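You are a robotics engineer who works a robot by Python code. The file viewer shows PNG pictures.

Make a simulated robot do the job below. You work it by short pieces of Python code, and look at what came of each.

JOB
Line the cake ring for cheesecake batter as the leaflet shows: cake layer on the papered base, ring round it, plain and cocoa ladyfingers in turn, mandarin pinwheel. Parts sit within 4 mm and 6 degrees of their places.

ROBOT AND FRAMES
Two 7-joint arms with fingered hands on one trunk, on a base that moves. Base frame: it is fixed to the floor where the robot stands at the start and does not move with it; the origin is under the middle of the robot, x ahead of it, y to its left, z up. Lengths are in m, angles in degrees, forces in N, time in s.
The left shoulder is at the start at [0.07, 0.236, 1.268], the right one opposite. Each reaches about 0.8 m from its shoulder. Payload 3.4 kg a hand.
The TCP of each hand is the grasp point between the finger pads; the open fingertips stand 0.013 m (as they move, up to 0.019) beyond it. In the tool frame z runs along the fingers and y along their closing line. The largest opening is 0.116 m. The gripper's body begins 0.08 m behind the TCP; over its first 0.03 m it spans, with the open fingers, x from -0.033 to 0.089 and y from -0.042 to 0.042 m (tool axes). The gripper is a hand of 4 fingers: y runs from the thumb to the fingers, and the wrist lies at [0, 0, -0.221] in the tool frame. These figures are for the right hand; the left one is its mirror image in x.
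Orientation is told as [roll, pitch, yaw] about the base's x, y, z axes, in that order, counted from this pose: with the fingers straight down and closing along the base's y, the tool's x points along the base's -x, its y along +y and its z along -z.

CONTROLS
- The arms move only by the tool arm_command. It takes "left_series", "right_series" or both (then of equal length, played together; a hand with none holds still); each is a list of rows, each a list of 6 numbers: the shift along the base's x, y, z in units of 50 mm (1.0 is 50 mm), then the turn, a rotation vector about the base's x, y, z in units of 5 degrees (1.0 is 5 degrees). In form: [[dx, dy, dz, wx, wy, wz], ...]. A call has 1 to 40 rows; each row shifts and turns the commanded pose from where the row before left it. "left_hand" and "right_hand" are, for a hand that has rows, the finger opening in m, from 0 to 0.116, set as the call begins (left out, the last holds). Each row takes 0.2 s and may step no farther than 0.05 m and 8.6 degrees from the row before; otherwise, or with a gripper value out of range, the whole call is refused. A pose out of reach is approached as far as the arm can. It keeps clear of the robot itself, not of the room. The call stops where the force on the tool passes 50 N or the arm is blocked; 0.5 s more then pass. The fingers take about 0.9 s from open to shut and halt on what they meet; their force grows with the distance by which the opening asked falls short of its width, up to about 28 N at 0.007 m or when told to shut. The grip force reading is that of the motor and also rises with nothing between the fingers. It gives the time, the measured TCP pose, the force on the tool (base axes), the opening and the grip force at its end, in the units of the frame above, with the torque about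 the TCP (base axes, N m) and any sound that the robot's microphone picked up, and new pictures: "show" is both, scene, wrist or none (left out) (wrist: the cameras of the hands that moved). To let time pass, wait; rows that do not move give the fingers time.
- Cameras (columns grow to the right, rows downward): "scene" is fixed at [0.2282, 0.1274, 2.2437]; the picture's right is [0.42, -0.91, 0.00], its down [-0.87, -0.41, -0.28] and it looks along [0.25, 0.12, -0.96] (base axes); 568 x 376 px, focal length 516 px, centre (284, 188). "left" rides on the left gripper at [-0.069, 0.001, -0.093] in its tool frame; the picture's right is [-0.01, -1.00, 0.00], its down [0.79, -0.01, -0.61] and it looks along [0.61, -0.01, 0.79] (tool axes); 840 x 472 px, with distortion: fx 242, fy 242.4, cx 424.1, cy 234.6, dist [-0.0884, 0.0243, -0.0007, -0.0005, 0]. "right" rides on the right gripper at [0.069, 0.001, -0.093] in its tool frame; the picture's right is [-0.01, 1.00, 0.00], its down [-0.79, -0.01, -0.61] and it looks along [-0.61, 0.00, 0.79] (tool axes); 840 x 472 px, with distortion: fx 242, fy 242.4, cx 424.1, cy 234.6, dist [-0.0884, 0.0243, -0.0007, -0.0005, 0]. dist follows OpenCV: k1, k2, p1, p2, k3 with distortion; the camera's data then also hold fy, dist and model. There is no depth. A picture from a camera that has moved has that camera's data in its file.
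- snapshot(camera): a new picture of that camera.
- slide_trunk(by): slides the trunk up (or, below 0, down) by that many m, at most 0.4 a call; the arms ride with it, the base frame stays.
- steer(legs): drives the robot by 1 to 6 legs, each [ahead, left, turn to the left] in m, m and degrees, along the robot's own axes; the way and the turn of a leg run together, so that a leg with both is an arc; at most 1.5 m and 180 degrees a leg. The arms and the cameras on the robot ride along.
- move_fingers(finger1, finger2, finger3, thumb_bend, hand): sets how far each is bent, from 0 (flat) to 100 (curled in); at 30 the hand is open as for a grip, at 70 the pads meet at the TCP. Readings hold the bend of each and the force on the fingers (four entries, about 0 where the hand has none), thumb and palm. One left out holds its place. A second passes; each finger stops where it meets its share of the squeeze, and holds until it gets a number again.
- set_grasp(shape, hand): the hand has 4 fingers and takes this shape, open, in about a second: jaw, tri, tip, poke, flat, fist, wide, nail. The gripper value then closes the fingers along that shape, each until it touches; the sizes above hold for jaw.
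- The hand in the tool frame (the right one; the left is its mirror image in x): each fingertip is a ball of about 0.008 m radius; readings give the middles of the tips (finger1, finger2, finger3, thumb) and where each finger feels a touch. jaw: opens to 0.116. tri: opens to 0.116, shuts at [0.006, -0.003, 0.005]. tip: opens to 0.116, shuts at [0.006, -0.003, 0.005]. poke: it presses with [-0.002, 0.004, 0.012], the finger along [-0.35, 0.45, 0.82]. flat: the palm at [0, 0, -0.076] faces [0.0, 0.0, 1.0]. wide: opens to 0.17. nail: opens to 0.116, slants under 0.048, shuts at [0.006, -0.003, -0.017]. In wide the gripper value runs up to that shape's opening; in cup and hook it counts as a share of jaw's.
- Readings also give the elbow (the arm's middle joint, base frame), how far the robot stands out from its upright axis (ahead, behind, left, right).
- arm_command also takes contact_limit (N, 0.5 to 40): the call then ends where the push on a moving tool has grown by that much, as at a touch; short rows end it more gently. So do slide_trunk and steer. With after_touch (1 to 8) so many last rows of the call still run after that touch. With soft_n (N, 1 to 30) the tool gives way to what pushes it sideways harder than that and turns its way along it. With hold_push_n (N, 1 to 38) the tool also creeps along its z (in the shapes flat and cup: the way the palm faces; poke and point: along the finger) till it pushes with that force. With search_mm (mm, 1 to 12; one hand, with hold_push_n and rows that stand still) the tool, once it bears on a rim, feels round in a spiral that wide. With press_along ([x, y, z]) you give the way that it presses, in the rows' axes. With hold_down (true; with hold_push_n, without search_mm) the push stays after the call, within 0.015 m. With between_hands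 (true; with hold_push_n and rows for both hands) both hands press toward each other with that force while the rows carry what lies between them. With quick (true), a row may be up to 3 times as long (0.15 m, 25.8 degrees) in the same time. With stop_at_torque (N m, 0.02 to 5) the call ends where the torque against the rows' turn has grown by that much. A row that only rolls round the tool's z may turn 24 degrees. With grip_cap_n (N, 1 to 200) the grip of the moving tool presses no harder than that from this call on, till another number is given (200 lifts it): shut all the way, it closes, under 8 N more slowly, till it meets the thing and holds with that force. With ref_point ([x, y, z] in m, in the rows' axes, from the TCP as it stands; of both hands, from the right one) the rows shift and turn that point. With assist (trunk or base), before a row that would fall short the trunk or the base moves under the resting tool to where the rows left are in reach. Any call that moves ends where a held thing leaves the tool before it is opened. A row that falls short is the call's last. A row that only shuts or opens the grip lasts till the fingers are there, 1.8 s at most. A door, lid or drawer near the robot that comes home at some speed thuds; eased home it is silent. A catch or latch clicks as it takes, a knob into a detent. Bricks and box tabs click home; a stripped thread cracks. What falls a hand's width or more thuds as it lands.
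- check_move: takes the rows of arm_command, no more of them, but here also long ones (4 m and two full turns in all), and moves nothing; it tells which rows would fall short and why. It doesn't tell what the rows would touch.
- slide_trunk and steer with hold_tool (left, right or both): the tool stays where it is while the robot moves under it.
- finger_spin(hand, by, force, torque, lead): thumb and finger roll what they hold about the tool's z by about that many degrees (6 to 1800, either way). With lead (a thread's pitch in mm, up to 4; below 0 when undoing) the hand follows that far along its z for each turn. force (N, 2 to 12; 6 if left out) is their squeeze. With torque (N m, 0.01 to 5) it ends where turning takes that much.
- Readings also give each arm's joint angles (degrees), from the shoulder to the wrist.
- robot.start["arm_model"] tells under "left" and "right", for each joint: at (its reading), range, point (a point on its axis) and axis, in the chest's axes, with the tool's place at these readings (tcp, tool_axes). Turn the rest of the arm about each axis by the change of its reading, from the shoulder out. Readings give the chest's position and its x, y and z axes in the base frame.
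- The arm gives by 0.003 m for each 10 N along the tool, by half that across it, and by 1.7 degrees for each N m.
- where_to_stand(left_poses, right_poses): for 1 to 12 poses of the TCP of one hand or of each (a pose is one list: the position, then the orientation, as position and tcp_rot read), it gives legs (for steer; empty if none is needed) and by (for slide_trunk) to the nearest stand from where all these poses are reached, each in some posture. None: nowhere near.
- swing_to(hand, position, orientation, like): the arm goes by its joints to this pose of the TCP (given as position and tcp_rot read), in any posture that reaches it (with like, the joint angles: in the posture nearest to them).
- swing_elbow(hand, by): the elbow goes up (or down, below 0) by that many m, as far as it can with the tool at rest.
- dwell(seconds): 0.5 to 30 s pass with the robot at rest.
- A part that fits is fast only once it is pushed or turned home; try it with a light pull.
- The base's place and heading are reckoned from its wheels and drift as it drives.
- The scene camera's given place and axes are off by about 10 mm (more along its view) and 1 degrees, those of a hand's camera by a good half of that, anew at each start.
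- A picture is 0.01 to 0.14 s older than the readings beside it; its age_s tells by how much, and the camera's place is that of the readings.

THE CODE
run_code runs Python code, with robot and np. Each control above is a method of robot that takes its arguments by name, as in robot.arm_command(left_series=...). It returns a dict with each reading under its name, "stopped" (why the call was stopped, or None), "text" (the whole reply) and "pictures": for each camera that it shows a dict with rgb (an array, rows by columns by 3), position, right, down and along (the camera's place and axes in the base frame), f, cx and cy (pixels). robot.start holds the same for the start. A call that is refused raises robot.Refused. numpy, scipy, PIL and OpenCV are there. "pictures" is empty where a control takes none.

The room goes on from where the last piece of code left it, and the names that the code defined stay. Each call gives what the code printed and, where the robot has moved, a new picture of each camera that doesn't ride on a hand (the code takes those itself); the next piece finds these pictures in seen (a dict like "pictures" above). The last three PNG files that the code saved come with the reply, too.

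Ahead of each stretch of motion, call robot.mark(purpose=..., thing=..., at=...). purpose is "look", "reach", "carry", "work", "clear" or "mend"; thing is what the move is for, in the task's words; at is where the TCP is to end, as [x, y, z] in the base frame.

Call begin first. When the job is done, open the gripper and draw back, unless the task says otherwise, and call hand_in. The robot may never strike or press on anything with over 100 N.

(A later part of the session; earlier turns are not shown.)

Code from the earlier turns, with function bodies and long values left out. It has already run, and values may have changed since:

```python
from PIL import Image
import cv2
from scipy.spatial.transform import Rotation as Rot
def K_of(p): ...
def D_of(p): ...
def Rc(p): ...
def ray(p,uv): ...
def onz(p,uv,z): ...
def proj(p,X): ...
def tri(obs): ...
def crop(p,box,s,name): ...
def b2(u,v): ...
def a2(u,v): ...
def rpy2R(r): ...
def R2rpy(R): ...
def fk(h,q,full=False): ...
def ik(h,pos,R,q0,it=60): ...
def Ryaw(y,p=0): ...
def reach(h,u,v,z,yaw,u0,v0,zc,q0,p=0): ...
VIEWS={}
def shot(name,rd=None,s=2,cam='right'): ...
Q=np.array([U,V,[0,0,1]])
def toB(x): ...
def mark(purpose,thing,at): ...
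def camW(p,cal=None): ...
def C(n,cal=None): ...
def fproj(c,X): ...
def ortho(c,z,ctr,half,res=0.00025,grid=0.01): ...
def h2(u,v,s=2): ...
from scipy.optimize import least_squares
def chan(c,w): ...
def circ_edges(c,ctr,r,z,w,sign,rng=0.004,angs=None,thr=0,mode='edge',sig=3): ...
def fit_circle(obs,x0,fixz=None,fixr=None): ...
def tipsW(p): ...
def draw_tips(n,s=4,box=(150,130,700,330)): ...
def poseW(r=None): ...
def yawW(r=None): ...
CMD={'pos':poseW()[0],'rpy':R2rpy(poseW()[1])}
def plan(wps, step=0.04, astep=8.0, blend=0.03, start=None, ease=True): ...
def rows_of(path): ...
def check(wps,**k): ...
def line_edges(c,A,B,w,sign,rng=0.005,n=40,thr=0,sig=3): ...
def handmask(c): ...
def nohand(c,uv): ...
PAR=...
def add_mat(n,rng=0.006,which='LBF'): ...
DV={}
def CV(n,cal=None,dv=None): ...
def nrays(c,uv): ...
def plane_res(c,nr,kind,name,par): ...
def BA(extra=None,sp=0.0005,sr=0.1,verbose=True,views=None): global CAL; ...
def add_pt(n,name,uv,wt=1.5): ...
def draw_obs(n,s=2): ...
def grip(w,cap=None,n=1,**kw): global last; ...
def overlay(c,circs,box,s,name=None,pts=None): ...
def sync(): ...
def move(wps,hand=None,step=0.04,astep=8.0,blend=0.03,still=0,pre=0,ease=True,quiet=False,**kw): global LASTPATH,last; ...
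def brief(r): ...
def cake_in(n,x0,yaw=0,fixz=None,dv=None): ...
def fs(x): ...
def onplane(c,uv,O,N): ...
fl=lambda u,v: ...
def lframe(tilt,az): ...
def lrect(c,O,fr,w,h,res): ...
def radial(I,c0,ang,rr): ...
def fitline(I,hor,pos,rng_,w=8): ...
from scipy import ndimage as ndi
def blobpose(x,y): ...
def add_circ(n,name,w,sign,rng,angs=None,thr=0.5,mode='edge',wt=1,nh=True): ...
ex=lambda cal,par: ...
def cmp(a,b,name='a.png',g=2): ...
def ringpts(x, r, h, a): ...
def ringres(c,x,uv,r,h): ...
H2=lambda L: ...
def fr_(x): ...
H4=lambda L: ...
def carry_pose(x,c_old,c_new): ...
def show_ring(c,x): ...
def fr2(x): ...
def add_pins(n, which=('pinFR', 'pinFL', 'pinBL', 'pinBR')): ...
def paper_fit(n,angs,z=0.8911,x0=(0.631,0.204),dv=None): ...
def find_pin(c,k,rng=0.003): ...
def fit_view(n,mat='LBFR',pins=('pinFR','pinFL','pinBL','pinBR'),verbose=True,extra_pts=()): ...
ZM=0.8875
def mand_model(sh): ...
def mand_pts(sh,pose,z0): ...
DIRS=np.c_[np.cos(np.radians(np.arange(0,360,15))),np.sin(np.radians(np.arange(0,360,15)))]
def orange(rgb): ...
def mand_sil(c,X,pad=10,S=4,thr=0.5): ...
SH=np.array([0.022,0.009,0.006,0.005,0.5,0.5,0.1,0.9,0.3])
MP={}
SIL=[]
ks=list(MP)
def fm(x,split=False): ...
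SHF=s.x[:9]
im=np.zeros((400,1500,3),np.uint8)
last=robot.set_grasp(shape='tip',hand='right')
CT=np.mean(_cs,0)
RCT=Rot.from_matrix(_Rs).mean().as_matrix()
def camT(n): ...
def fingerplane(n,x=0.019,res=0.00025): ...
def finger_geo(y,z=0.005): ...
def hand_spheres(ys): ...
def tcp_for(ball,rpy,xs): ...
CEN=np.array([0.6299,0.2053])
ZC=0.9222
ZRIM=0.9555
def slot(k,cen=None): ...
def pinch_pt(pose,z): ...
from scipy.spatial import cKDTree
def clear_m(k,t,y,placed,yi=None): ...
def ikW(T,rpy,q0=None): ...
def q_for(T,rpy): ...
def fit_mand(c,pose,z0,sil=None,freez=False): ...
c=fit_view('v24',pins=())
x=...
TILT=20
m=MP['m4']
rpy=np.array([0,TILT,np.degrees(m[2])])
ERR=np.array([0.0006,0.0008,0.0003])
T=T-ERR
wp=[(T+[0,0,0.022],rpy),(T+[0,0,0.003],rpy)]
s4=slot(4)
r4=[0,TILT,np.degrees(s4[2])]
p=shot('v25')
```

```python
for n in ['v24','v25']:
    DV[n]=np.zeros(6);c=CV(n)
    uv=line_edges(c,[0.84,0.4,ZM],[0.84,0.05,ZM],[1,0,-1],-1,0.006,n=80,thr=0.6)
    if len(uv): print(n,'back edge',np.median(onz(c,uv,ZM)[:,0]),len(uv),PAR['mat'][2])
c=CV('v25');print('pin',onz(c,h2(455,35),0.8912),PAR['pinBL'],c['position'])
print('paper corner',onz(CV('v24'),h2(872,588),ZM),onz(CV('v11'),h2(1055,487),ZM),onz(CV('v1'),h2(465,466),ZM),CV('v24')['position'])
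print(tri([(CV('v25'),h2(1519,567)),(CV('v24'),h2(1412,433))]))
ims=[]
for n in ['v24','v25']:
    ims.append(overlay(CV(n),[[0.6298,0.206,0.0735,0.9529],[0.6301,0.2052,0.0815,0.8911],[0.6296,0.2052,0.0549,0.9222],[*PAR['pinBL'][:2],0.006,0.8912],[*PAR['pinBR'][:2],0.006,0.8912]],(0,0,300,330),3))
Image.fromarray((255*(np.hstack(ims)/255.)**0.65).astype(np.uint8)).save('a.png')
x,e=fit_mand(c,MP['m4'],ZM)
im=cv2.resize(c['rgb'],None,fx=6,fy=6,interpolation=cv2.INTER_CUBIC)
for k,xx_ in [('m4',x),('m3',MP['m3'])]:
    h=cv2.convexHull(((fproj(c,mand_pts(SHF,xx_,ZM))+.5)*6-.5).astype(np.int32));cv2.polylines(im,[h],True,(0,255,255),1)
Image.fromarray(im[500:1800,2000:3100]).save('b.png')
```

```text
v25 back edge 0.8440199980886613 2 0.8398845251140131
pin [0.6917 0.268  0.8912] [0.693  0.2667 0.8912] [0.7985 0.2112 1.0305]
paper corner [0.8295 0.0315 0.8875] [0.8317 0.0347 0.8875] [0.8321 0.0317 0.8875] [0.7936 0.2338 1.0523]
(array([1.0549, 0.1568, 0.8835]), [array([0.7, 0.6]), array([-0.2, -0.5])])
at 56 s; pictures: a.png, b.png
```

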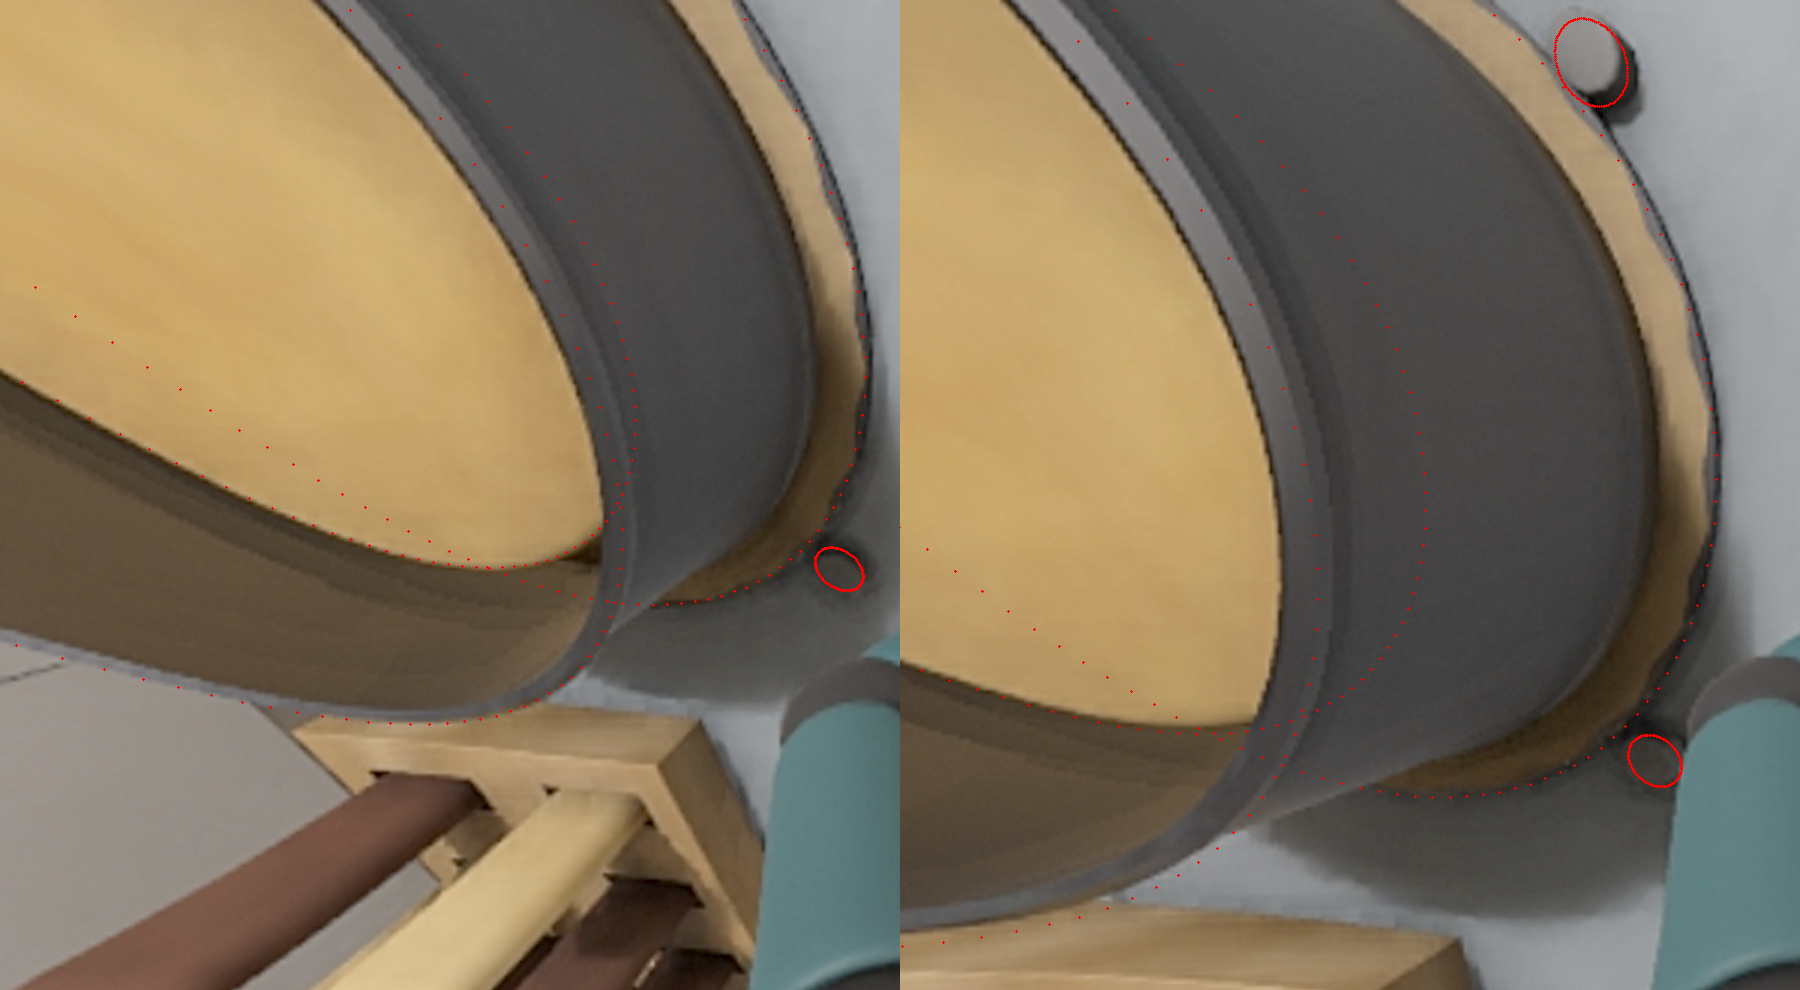

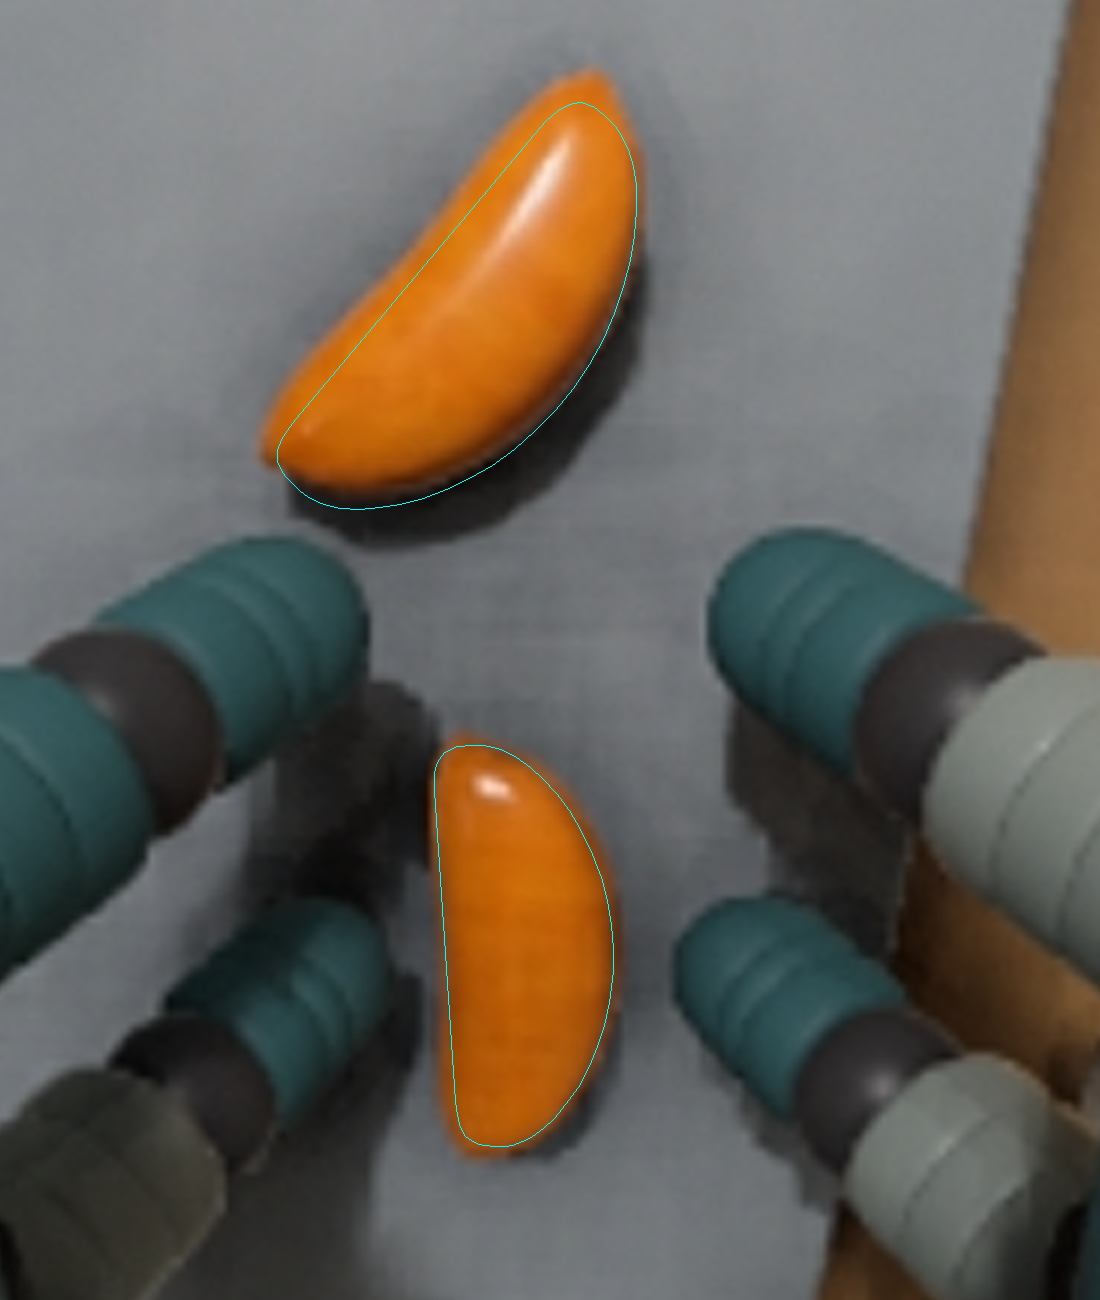

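```python
def mand_sil(c,X,pad=12,S=4,thr=0.40):
    uv=fproj(c,X);lo=np.floor(uv.min(0)-pad).astype(int);hi=np.ceil(uv.max(0)+pad).astype(int)
    if ((X-c['position'])@c['along']).min()<0.03 or lo[0]<0 or lo[1]<0 or hi[0]>840 or hi[1]>362: return None
    pa=cv2.resize(c['rgb'][lo[1]:hi[1],lo[0]:hi[0]],None,fx=S,fy=S,interpolation=cv2.INTER_CUBIC).astype(float)
    q=(pa[...,0]-pa[...,2])/(pa[...,0]+pa[...,2]+10);m=ndi.binary_fill_holes(q>thr)
    lab,nl=ndi.label(m);ctr=((uv.mean(0)-lo+.5)*S).astype(int);i=lab[ctr[1],ctr[0]]
    if i==0: return None
    m=lab==i
    if m[0].any() or m[-1].any() or m[:,0].any() or m[:,-1].any(): return None
    cn=max(cv2.findContours(m.astype(np.uint8),cv2.RETR_EXTERNAL,cv2.CHAIN_APPROX_NONE)[0],key=len)[:,0,:]
    return (cn+.5)/S-.5+lo
S2=[s_ for s_ in SIL if not(s_[0]=='v3' and s_[1]=='m2')]
for n in ['v24','v25']:
    for k in ['m3','m4']:
        s_=mand_sil(CV(n),mand_pts(SHF,MP[k],ZM));S2.append((n,k,(s_@DIRS.T).max(0),s_))
cs={n:CV(n) for n in {s[0] for s in S2}};ZM2=ZM+0.001
def fm2(x,split=False):
    sh=x[:9];res=[]
    for n,k,o,_ in S2:
        r=(fproj(cs[n],mand_pts(sh,x[10+3*ks.index(k):13+3*ks.index(k)],ZM2))@DIRS.T).max(0)+x[9]-o
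        t=np.linalg.lstsq(DIRS,r,rcond=None)[0];r0=r-DIRS@t
        res.append(np.r_[r0*(2.5 if n in('v24','v25') else 1),t*(0.7 if n in('v24','v25','v14','v12') else 1.5)])
    if split: return res
    return np.r_[np.concatenate(res),(sh-SH)/np.array([.003,.003,.003,.003,.2,.2,.2,.2,.3])*0.5,x[9]]
s=least_squares(fm2,np.r_[SHF,0,np.concatenate([MP[k] for k in ks])],loss='soft_l1',f_scale=0.7,x_scale=np.r_[[.001]*4,[.1]*6,[.001,.001,.03]*5],bounds=(np.r_[[0]*4,0.1,0.1,-1,0.3,-1,[-9]*16],np.r_[[.1]*4,1.5,1.5,1,2,1.2,[9]*16]))
SHF=s.x[:9];print(SHF,s.x[9])
for i,k in enumerate(ks): MP[k]=s.x[10+3*i:13+3*i];print(k,MP[k][:2],np.degrees(MP[k][2]))
M=mand_model(SHF);print(M.min(0),M.max(0),'waist',M[np.abs(M[:,0])<1e-4][:,1].min())
gx=np.linspace(-1,1,201);f_=(1-gx**2)**SHF[4];print('outline centroid y',np.sum(-SHF[3]*(gx**2-0.22)*f_)/f_.sum())
def toolcam(n):
    # camera placed by the TCP reading of that view: for measures relative to the fingers
    p=VIEWS[n];Rt=Q@p['R'];c=camT(n);c['position']=Q@p['tcp']+Rt@CT;R=Rt@RCT;c.update(right=R[:,0],down=R[:,1],along=R[:,2]);return c
c=toolcam('v25');x,e=fit_mand(c,MP['m4'],0.8907);bal=tipsW(VIEWS['v25'])[1:3].mean(0);a=np.array([np.cos(x[2]),np.sin(x[2])])
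print(x[:2],np.degrees(x[2]),e,'balls along axis',(bal[:2]-x[:2])@a,'across',(bal[:2]-x[:2])@[-a[1],a[0]])
```

```text
[0.0219 0.0091 0.0057 0.0052 0.403  0.2965 0.0892 0.8038 0.0453] -0.5421763218362187
m1 [0.7402 0.4228] 175.75092100399127
m2 [0.7733 0.3868] -4.667358048767424
m3 [0.791  0.2199] -126.2345999202861
m4 [0.802  0.1618] -82.69985807214593
m5 [0.7485 0.0924] 63.629958118887146
[-0.0219 -0.0083  0.    ] [0.0219 0.0102 0.0115] waist -0.007946404743829807
outline centroid y -0.00021879393059558063
[0.8024 0.1611] -81.0714627652106 0.7841806469913163 balls along axis 0.002499696431176045 across 0.0007535738077536433
at 56 s; pictures: none, as the robot has not moved
```

```python
o=CMD['rpy'].copy();print(CMD)
CMD['pos'][2]=0.911
move([(CMD['pos']+[-0.0008,0.0012,0.0007],o)],ease=False)
grip(0.008,cap=3,n=2)
p=shot('v26',s=0)
mark('carry','mandarin segment',tcp_for(pinch_pt(s4,0.934),r4,-1))
move([(CMD['pos']+[0,0,0.016],o)],step=0.008)
p=shot('v27',s=0)
Image.fromarray(np.hstack([cv2.resize(VIEWS[n]['rgb'][130:340,310:540],None,fx=4,fy=4,interpolation=cv2.INTER_CUBIC) for n in('v26','v27')])).save('a.png')
```

```text
{'pos': array([0.8001, 0.1771, 0.9094]), 'rpy': array([  0.    ,  20.    , -82.3498])}
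rows 1 err mm [ 1.7 -1.  -0. ]
t 56.4 stop None | pos [0.801  0.1772 0.9117] rpy [ -0.5  19.8 -82.5] F [-0.1 -0.3  1. ] T [-0.01 -0.01 -0.02] gap 0.0267 gf 0.1 [0.0, 0.6, 0.1, 0.0, 0.0, 0.0] q [ 70.  42. -73.  66.  94. -82.  13.]
    right_touch: [-, [-0.0227, 0.0236, 0.0136], -, -]
t 57.7 stop None | pos [0.8009 0.1775 0.9116] rpy [ -0.5  19.8 -82.5] F [-0.6 -0.2  0.2] T [-0.01 -0.02 -0.01] gap 0.0125 gf 3.1 [0.0, 2.4, 2.1, 0.0, 0.1, 0.1] q [ 70.  42. -73.  66.  95. -82.  13.]
    right_touch: [-, [-0.02, 0.0079, 0.0063], [-0.0208, -0.0091, 0.0069], -]
tips [[0.0191, 0.0112, 0.0029], [-0.0198, 0.0141, 0.0049], [-0.0189, -0.0154, 0.0042], [0.0185, -0.0118, 0.0037]]
rows 3 err mm [ 1.3 -0.8 -1.7]
t 58.9 stop None | pos [0.8006 0.1775 0.926 ] rpy [ -0.5  19.8 -82.5] F [ 0.6  0.1 -1. ] T [-0.01  0.03  0.  ] gap 0.0122 gf 2.8 [0.0, 2.1, 2.0, 0.0, 0.0, 0.0] q [ 71.  42. -72.  67.  95. -84.  14.]
    right_touch: [-, [-0.0199, 0.0082, 0.006], [-0.0192, -0.0092, 0.0067], -]
at 59 s; pictures: scene, a.png
```

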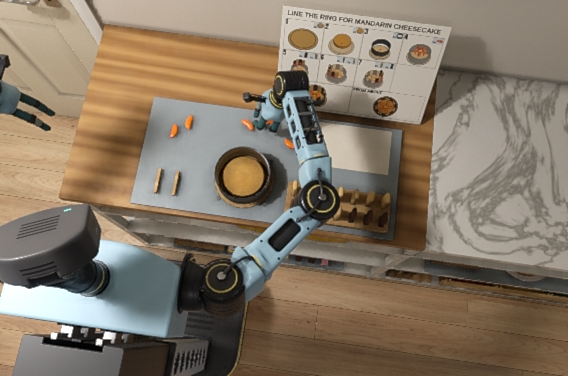

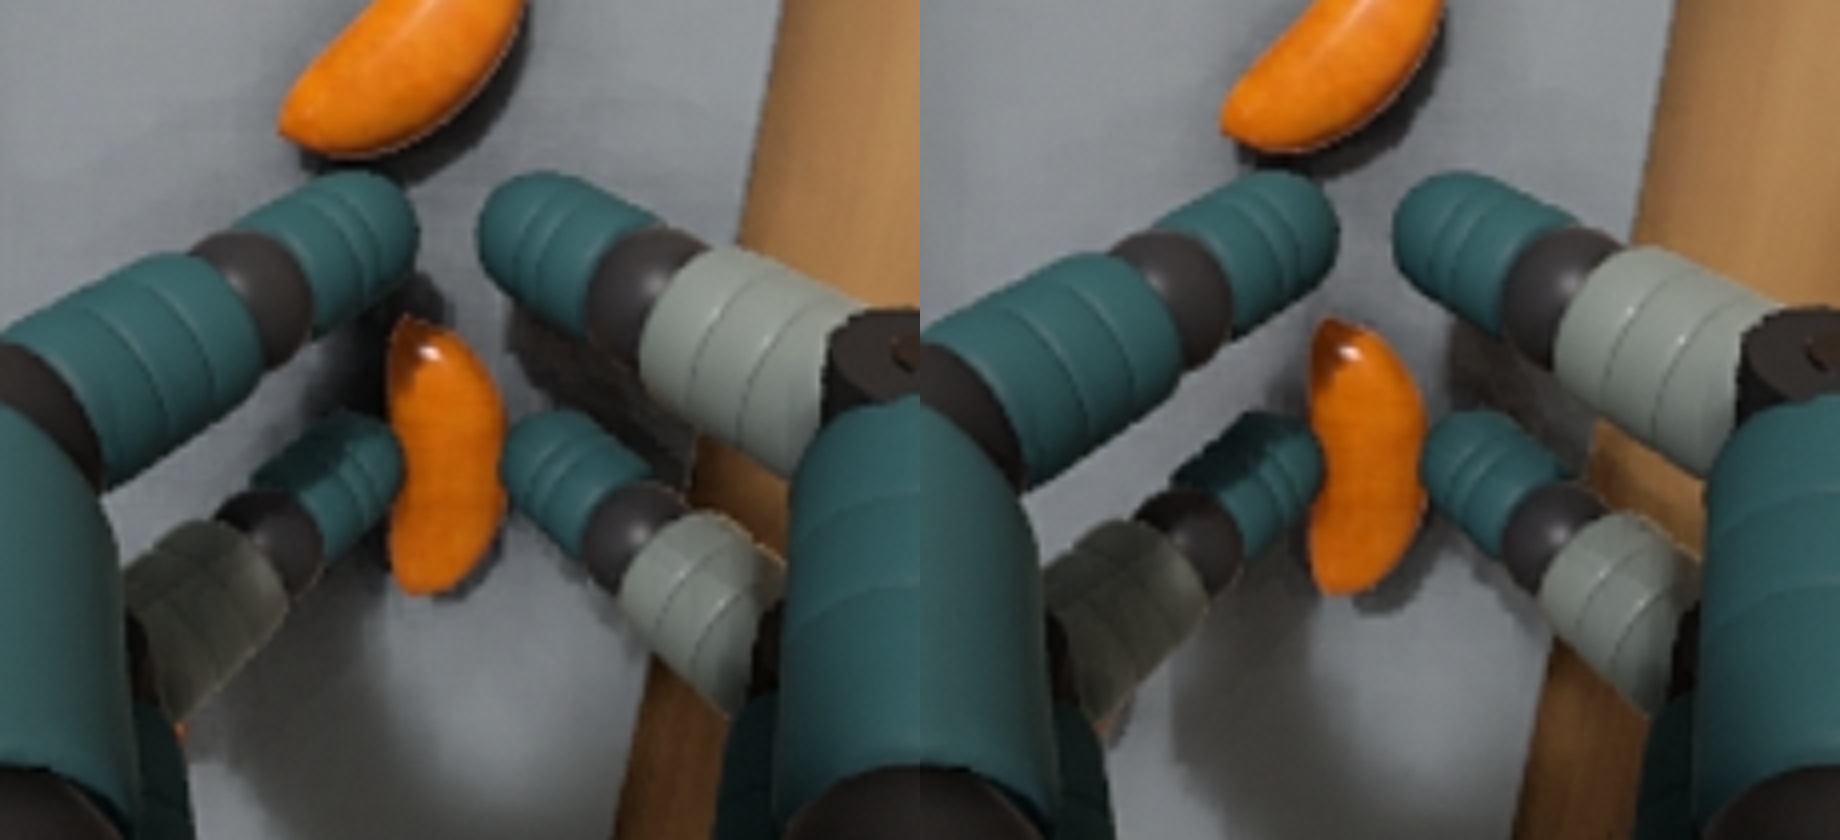

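```python
def mand_sil2(c,X,pad=14,S=4,thr=0.235):
    uv=fproj(c,X);lo=np.maximum(np.floor(uv.min(0)-pad).astype(int),0);hi=np.ceil(uv.max(0)+pad).astype(int)
    pa=cv2.resize(c['rgb'][lo[1]:hi[1],lo[0]:hi[0]],None,fx=S,fy=S,interpolation=cv2.INTER_CUBIC).astype(float)
    q=(pa[...,0]-pa[...,1])/(pa[...,0]+pa[...,1]+10);m=ndi.binary_opening(ndi.binary_fill_holes(ndi.binary_closing(q>thr,iterations=2)),iterations=3)
    lab,nl=ndi.label(m);ctr=((uv.mean(0)-lo+.5)*S).astype(int);i=lab[ctr[1],ctr[0]]
    if i==0: return None
    cn=max(cv2.findContours((lab==i).astype(np.uint8),cv2.RETR_EXTERNAL,cv2.CHAIN_APPROX_NONE)[0],key=len)[:,0,:]
    return (cn+.5)/S-.5+lo
def fit_mand(c,pose,z0,sil=None,two=False):
    s_=(mand_sil2 if two else mand_sil)(c,mand_pts(SHF,pose,z0)) if sil is None else sil
    if s_ is None: return None
    o=(s_@DIRS.T).max(0)
    f=lambda x:np.r_[(fproj(c,mand_pts(SHF,x[:3],z0))@DIRS.T).max(0)+x[3]-o,x[3]*0.3]
    s=least_squares(f,np.r_[pose,0],loss='soft_l1',f_scale=0.5,x_scale=[.001,.001,.03,1])
    return s.x[:3],round(float(np.abs(s.fun).mean()),2),round(s.x[3],2),s_
def inhand(n,rpy,guess=None):
    # pose of the held segment relative to the TCP, for a level hand of this lean and yaw 0
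    p=VIEWS[n];c=camT(n);Rt=rpy2R([0,TILT,0]);c['position']=Rt@CT;R=Rt@RCT;c.update(right=R[:,0],down=R[:,1],along=R[:,2])
    b=Rt@np.array([-0.019,0,0.005]);z0=b[2]-0.0105
    x,e,o,s_=fit_mand(c,np.array([b[0],-0.001,0.]),z0,two=True);return x,e,o,b
for n in ['v26','v27']:
    x,e,o_,b=inhand(n,None);print(n,(x[:2]-b[:2])*1000,np.degrees(x[2]),e,o_)
def place_pose(k,ih,cen=None):
    s_=slot(k,cen);yaw=s_[2]-ih[2];Rz=Rot.from_euler('z',yaw).as_matrix()[:2,:2]
    return s_[:2]-Rz@ih[:2],np.degrees(yaw)
IH=x;xy,yw=place_pose(4,IH);ZPL=0.9116+(ZC-ZM);print(xy,yw,ZPL)
o2=np.array([0,TILT,yw]);p0=CMD['pos'].copy()
wp=[([p0[0],p0[1],0.995],CMD['rpy']),([xy[0],xy[1],0.995],o2),([xy[0],xy[1],ZPL+0.007],o2)]
check(wp)
move(wp,step=0.03,blend=[0.025,0.012])
p=shot('v28')
```

```text
v26 [-0.4083 -0.8103] -0.6074787460168496 0.45 -0.96
v27 [-0.2479 -0.7043] -1.4798415350479375 0.41 -1.07
[0.6134 0.2045] -145.82015846495207 0.9463
every row is in reach
right fingertips at the last pose, as now bent (base frame): [[0.547, 0.383, 0.956], [0.528, 0.354, 0.941], [0.506, 0.372, 0.942], [0.53, 0.397, 0.954]]
rows 12 err mm [-0.  -0.  -2.6]
t 61.9 stop None | pos [0.6134 0.2045 0.9507] rpy [  -0.2   19.9 -146. ] F [-0.1 -0.3 -0.2] T [0.02 0.02 0.03] gap 0.0121 gf 3.2 [0.1, 1.9, 1.7, 0.0, 0.0, 0.0] q [ 62.  79. -74. 141.  69. -69. 119.]
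    right_touch: [-, [-0.0207, 0.008, 0.0064], [-0.0193, -0.008, 0.0074], -]
at 62 s; pictures: scene, v28.png
```

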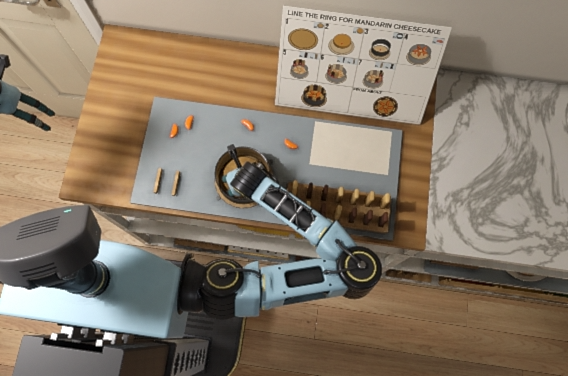

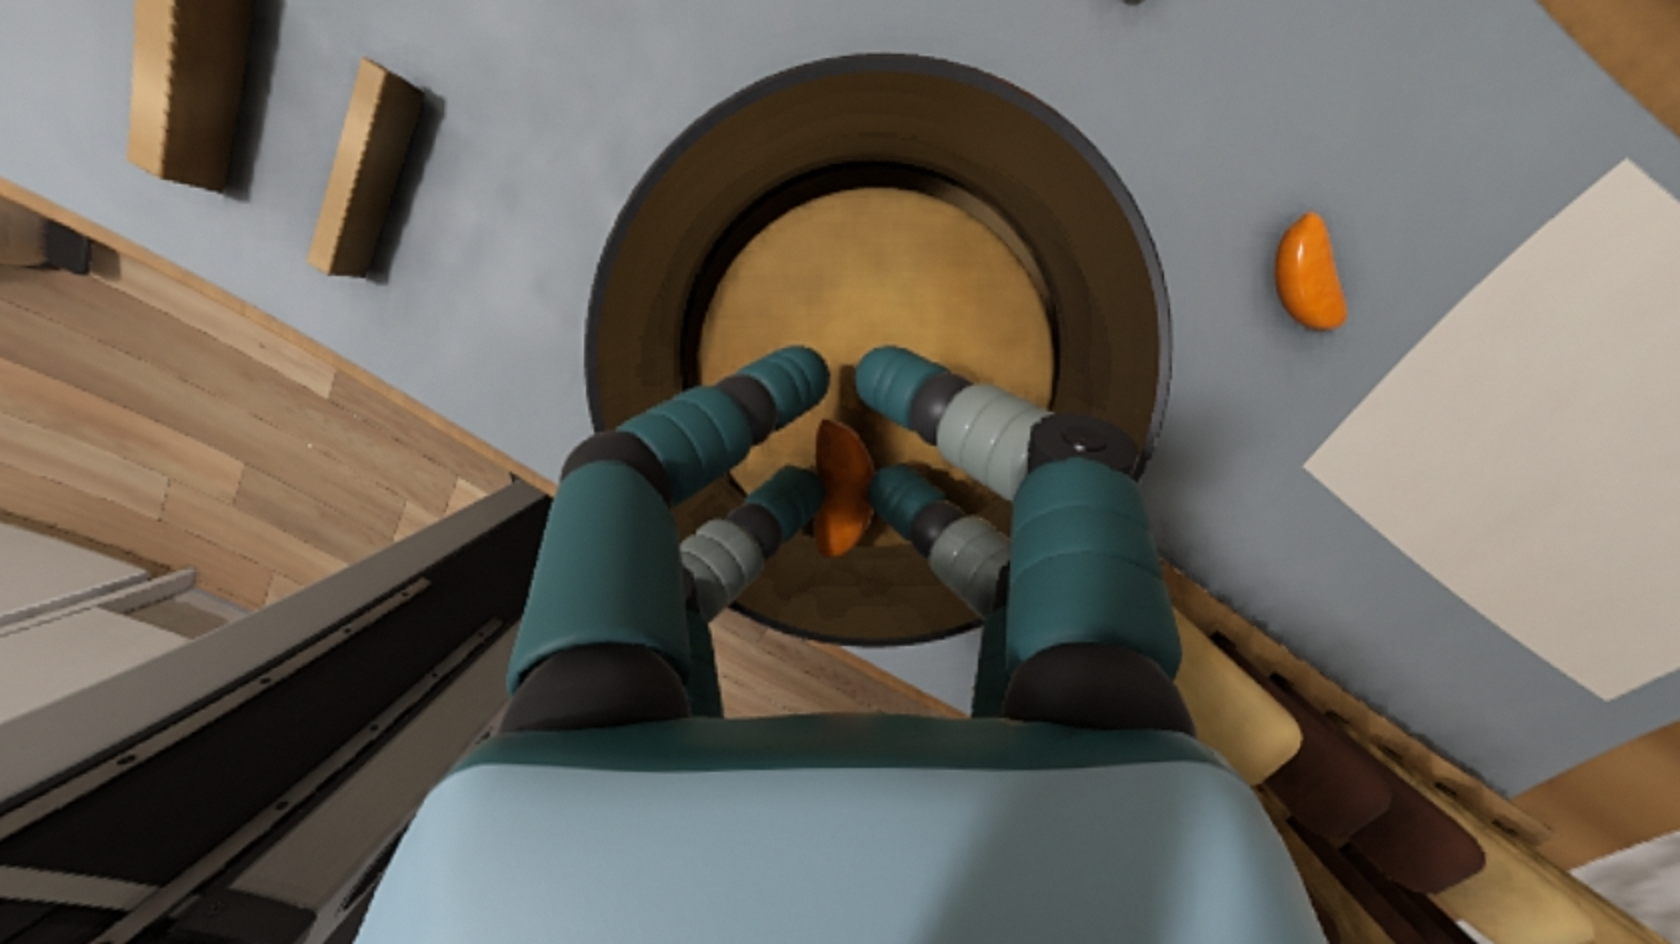

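```python
def view_tcp(c):
    Rt=Rc(c)@RCT.T;return c['position']-Rt@CT,Rt
def cake_view(c,yaw,span=75):
    ck=np.array([CEN[0],CEN[1],0.0549,ZC]);rt=np.array([CEN[0],CEN[1]+0.0007,0.0735,0.9529])
    for g in (0.004,0.002):
        uv=circ_edges(c,ck[:2],ck[2],ck[3],[1,0,-1],-1,g,yaw+180+np.arange(-span,span,2.5),thr=0.4);r=fit_circle([(c,uv)],ck,fixr=0.0549);ck=r[0]
        uv2=circ_edges(c,rt[:2],rt[2],rt[3],[1,1,1],1,g,yaw+180+np.arange(-95,95,2.5),thr=0.6);r2=fit_circle([(c,uv2)],rt,fixr=0.0735);rt=r2[0]
    return r,r2,uv,uv2
def hover_check(n,k):
    c=CV(n);T,Rt=view_tcp(c);rp=R2rpy(Rt);r,r2,uv,uv2=cake_view(c,rp[2])
    ih,e,o_,b=inhand(n,None);Rz=Rot.from_euler('z',rp[2],degrees=True).as_matrix()[:2,:2]
    pose=np.r_[T[:2]+Rz@ih[:2],np.radians(rp[2])+ih[2]];cen=r[0][:2]+[0.0003,0]
    s_=slot(k,cen);d=s_[:2]-pose[:2];da=(np.degrees(s_[2]-pose[2])+180)%360-180
    print('view tcp',T,rp.round(1),'cake',r,'ring',r2);print('in hand',((ih[:2]-b[:2])*1000).round(1),round(np.degrees(ih[2]),1),e,o_,'| to go mm',(d*1000).round(1),'deg',round(da,1),'tip height over cake mm',round((T[2]-0.0208-r[0][3])*1000,1))
    im=cv2.resize((255*(c['rgb']/255.)**0.7).astype(np.uint8),None,fx=4,fy=4,interpolation=cv2.INTER_CUBIC)
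    h=cv2.convexHull(((fproj(c,mand_pts(SHF,pose,T[2]+b[2]-0.0105))+.5)*4-.5).astype(np.int32));cv2.polylines(im,[h],True,(0,255,255),1)
    for j in range(5):
        h=cv2.convexHull(((fproj(c,mand_pts(SHF,slot(j,cen),r[0][3]))+.5)*4-.5).astype(np.int32));cv2.polylines(im,[h],True,(0,0,255),1)
    for q in np.r_[uv,uv2]: cv2.circle(im,tuple(int(round((w+.5)*4-.5)) for w in q),1,(255,0,0),-1)
    Image.fromarray(im[80:1320,1120:2400]).save('a.png')
    return d,da,T[2]-0.0208-r[0][3]
d,da,hgt=hover_check('v28',4)
```

```text
view tcp [0.6149 0.2057 0.9519] [  -0.2   19.9 -145.9] cake (array([0.6317, 0.2057, 0.0549, 0.9215]), np.float64(0.14709882023754978), 60) ring (array([0.6321, 0.2062, 0.0735, 0.9525]), np.float64(0.053549287609311325), 76)
in hand [-1.3  0.9] -6.9 1.27 1.52 | to go mm [-1.1  0. ] deg 5.4 tip height over cake mm 9.6
at 62 s; pictures: a.png
```

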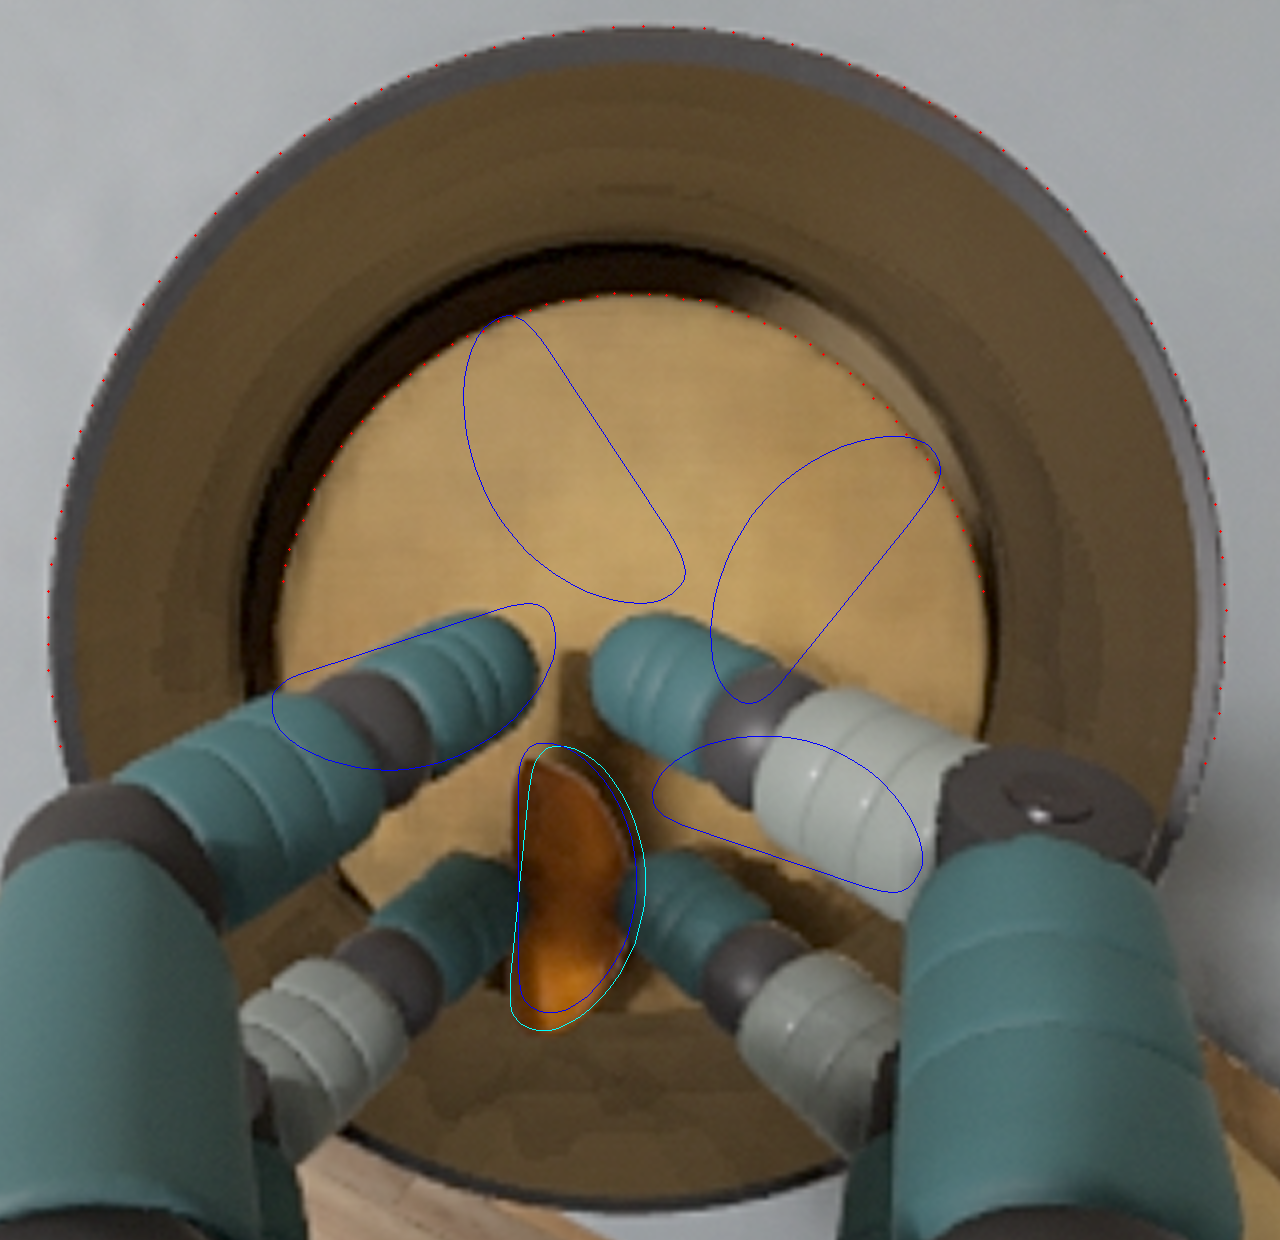

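```python
I=cv2.resize(VIEWS['v28']['rgb'][190:300,370:480],None,fx=5,fy=5,interpolation=cv2.INTER_CUBIC).astype(float)
q1=(I[...,0]-I[...,1])/(I[...,0]+I[...,1]+10);q2=(I[...,1]-I[...,2])/(np.abs(I[...,0]-I[...,2])+3);q3=(I[...,0]-I[...,1])/(I[...,0]+I[...,1]+1)
f8=lambda a,lo,hi:cv2.applyColorMap((np.clip((a-lo)/(hi-lo),0,1)*255).astype(np.uint8),cv2.COLORMAP_JET)[...,::-1]
Image.fromarray(np.hstack([(255*(I/255).clip(0,1)**0.6).astype(np.uint8),f8(q3,0.1,0.5),f8(q2,0.3,0.8)])).save('a.png')
```

```text
at 62 s; pictures: a.png
```

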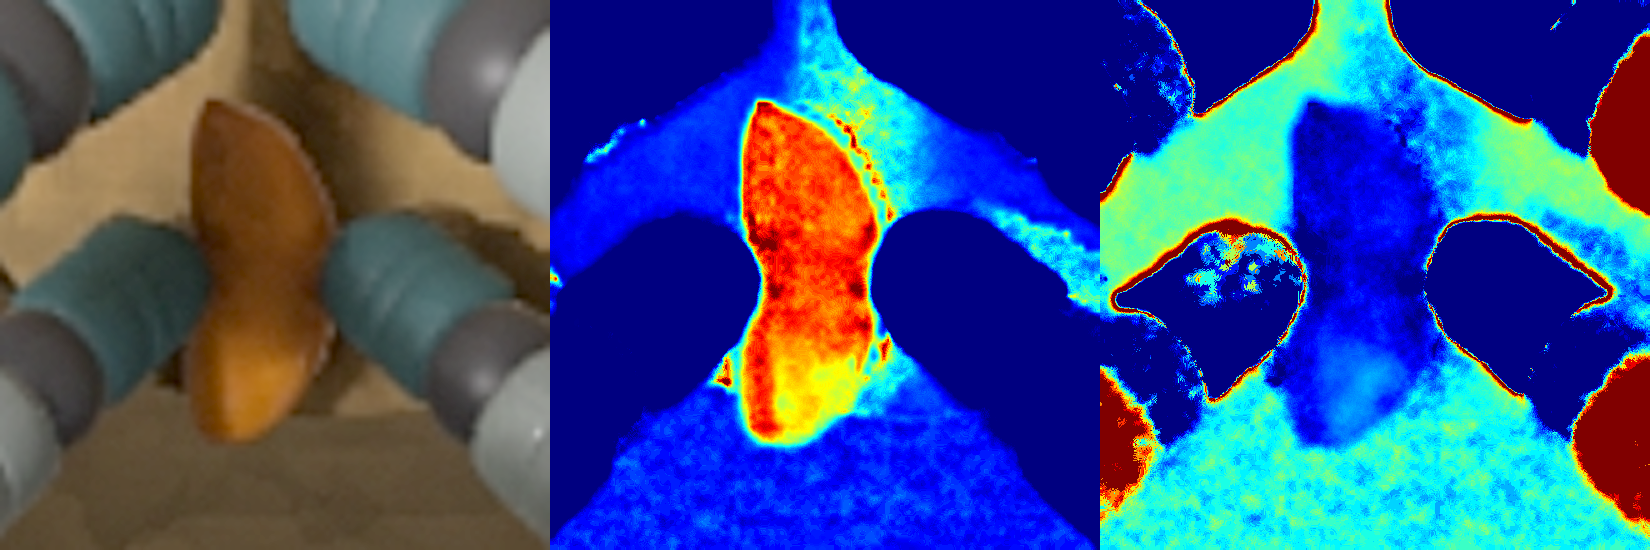

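```python
_disk=cv2.getStructuringElement(cv2.MORPH_ELLIPSE,(11,11))
def mand_sil2(c,X,pad=12,S=4):
    uv=fproj(c,X);lo=np.maximum(np.floor(uv.min(0)-pad).astype(int),0);hi=np.ceil(uv.max(0)+pad).astype(int)
    pa=cv2.resize(c['rgb'][lo[1]:hi[1],lo[0]:hi[0]],None,fx=S,fy=S,interpolation=cv2.INTER_CUBIC).astype(float)
    q=(pa[...,0]-pa[...,1])/(pa[...,0]+pa[...,1]+1);m=q>np.interp(pa[...,0],[50,130],[0.345,0.235])
    m=ndi.binary_fill_holes(m);m=cv2.morphologyEx(m.astype(np.uint8),cv2.MORPH_OPEN,_disk)>0
    lab,nl=ndi.label(m);ctr=((uv.mean(0)-lo+.5)*S).astype(int);i=lab[ctr[1],ctr[0]]
    if i==0: return None
    cn=max(cv2.findContours((lab==i).astype(np.uint8),cv2.RETR_EXTERNAL,cv2.CHAIN_APPROX_NONE)[0],key=len)[:,0,:]
    return (cn+.5)/S-.5+lo
for n in ['v26','v27']:
    x,e,o_,b=inhand(n,None);print(n,(x[:2]-b[:2])*1000,np.degrees(x[2]),e,o_)
d,da,hgt=hover_check('v28',4)
assert np.abs(d).max()<0.003 and abs(da)<3
def set_down(d,da,fast,slow):
    o=CMD['rpy']+[0,0,da];ball=CMD['pos']+rpy2R(CMD['rpy'])@[-0.019,0,0.005];T=tcp_for(ball+[d[0],d[1],0],o,-1)
    p1=plan([(T-[0,0,fast],o)],step=0.002,ease=False)
    global last,LASTPATH
    p2=plan([(T-[0,0,fast+slow],o)],step=0.0009,ease=False,start=(p1[-1,:3],p1[-1,3:]));path=np.r_[p1,p2[1:]];LASTPATH=path
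    last=robot.arm_command(right_series=rows_of(path),contact_limit=2.0);CMD['pos']=path[-1,:3].copy();CMD['rpy']=path[-1,3:].copy();brief(last)
    if last['stopped']: sync()
set_down(d,da,0.004,0.009)
p=shot('v29',s=0);d,da,hgt=hover_check('v29',4)
```

```text
v26 [-0.1602 -0.6282] -1.3588303233639645 0.31 -1.41
v27 [-0.1845 -0.7047] -2.0526188943891133 0.3 -1.29
view tcp [0.6149 0.2057 0.9519] [  -0.2   19.9 -145.9] cake (array([0.6317, 0.2057, 0.0549, 0.9215]), np.float64(0.14709882023754978), 60) ring (array([0.6321, 0.2062, 0.0735, 0.9525]), np.float64(0.053549287609311325), 76)
in hand [-0.2 -0.6] -1.5 0.32 -1.43 | to go mm [ 0.6 -0.6] deg 0.0 tip height over cake mm 9.6
t 64.1 stop stopped in row 9 (right hand): the force on the tool changed by as much as was asked; the commanded pose now l | pos [0.615  0.2037 0.9462] rpy [  -0.3   19.9 -146. ] F [0.1 0.6 0.7] T [0.   0.   0.03] gap 0.0122 gf 3.4 [0.0, 2.3, 2.6, 0.0, 0.0, 0.0] q [ 61.  79. -74. 140.  68. -68. 119.]
    right_touch: [-, [-0.0201, 0.0082, 0.0057], [-0.0203, -0.0091, 0.0062], -]
view tcp [0.6135 0.2052 0.9463] [  -0.1   19.8 -146. ] cake (array([0.6302, 0.2062, 0.0549, 0.9206]), np.float64(0.15748849249077115), 60) ring (array([0.6304, 0.2067, 0.0735, 0.952 ]), np.float64(0.05879580393933215), 76)
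in hand [-0.1 -0.5] -1.2 0.33 -1.18 | to go mm [0.6 0.5] deg -0.2 tip height over cake mm 4.9
at 64 s; pictures: scene, a.png
```

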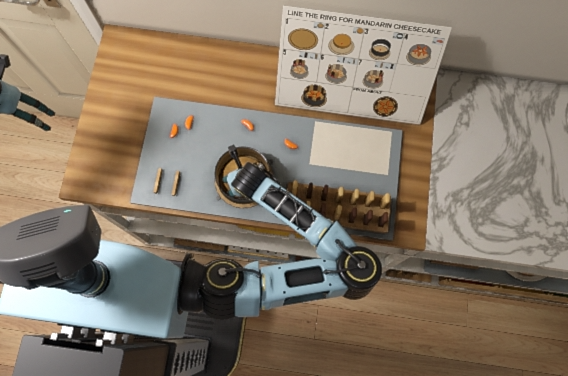

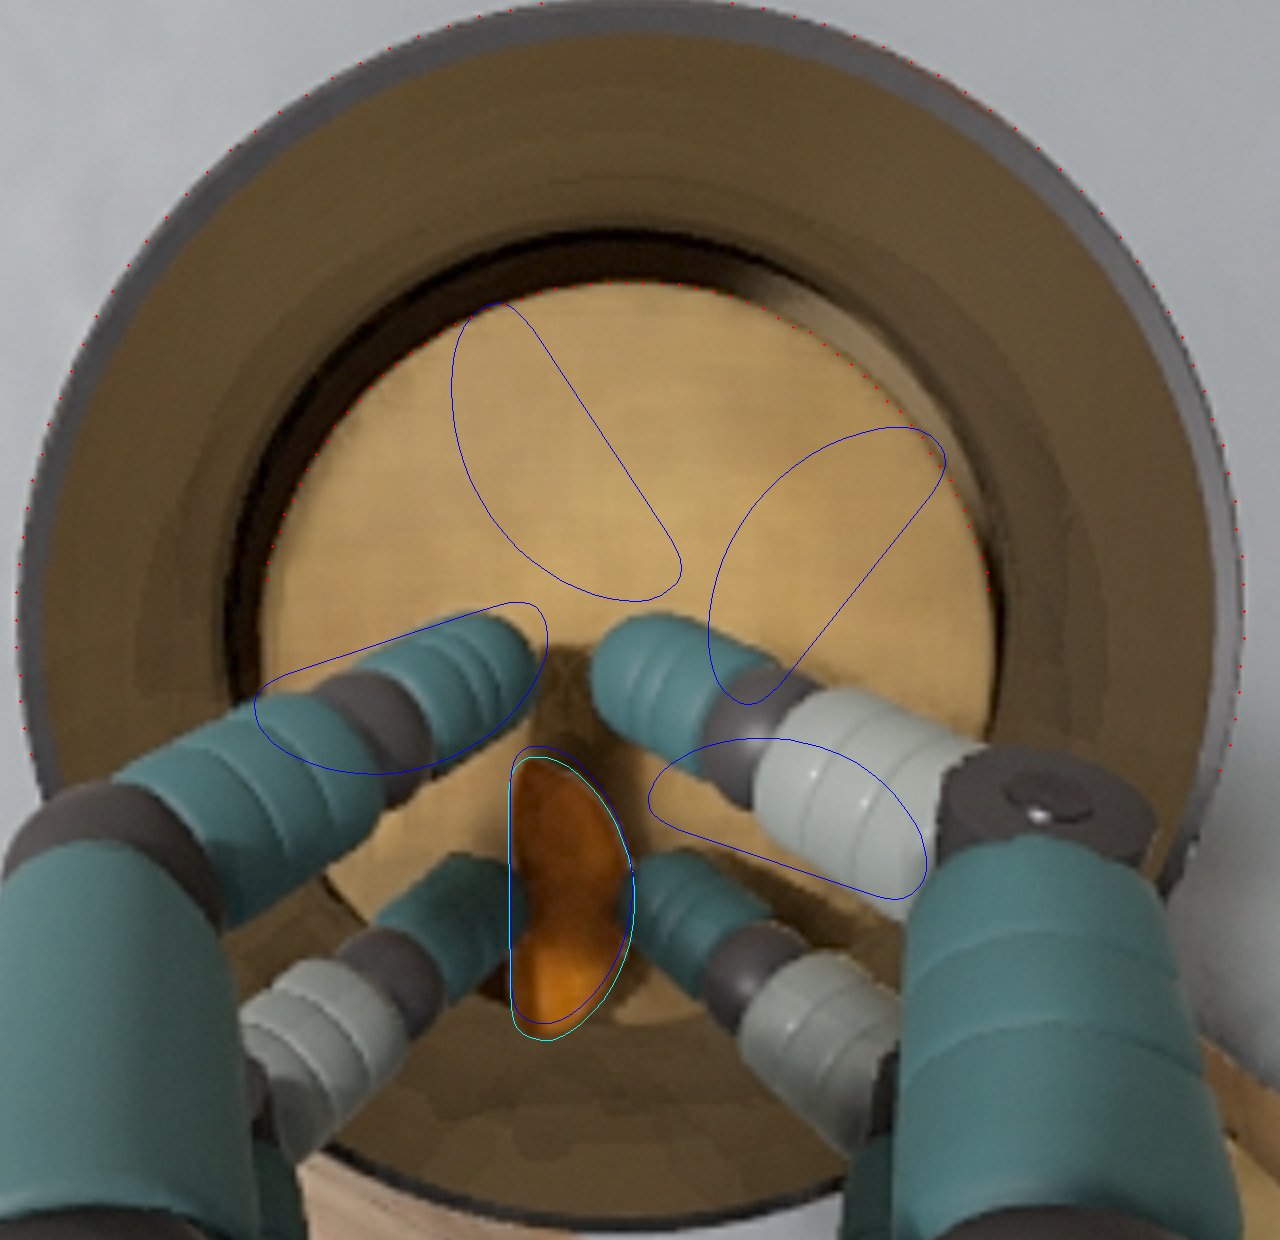

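```python
o=CMD['rpy'].copy();a=np.radians(o[2])
CMD['pos'][2]=0.9465
move([(CMD['pos']+[-0.0015*np.cos(a),-0.0015*np.sin(a),0.0],o)],ease=False)
p0=CMD['pos'].copy()
mark('clear','mandarin segment',[p0[0],p0[1],0.995])
grip(0.019,n=1)
move([(p0+[-0.004*np.cos(a),-0.004*np.sin(a),0.049],o)],step=0.02)
p=shot('v30')
```

```text
rows 1 err mm [ 0.5 -0.7 -0.2]
t 65.1 stop None | pos [0.6158 0.2041 0.9463] rpy [  -0.3   19.8 -146. ] F [-0.9 -0.1  2.3] T [-0.05  0.05  0.01] gap 0.0122 gf 2.8 [0.1, 3.3, 3.1, 0.0, 0.0, 0.0] q [ 61.  79. -74. 140.  68. -68. 119.]
    right_touch: [-, [-0.0197, 0.0086, 0.0065], [-0.0196, -0.008, 0.0071], -]
t 66.4 stop None | pos [0.6164 0.2045 0.9457] rpy [  -0.2   19.8 -145.9] F [-0.1  0.   2.5] T [-0.08  0.04 -0.01] gap 0.0201 gf 0.1 [0.1, 2.2, 0.5, 0.1, 0.0, 0.1] q [ 61.  79. -74. 140.  68. -68. 119.]
    right_touch: [-, [-0.0236, 0.0195, 0.0128], [-0.0226, -0.0191, 0.0137], -]
tips [[0.0191, 0.0185, 0.0044], [-0.0194, 0.0165, 0.0035], [-0.0181, -0.0184, 0.0041], [0.0183, -0.0169, 0.0041]]
rows 4 err mm [ 0.8 -0.4 -1.6]
t 67.8 stop None | pos [0.6194 0.2066 0.9939] rpy [  -0.2   19.9 -145.9] F [ 0.1 -0.4 -0.5] T [ 0.03 -0.01 -0.01] gap 0.0191 gf 0.1 [0.1, 0.0, 0.1, 0.1, 0.0, 0.1] q [ 66.  79. -68. 141.  77. -75. 118.]
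at 68 s; pictures: scene, v30.png
```

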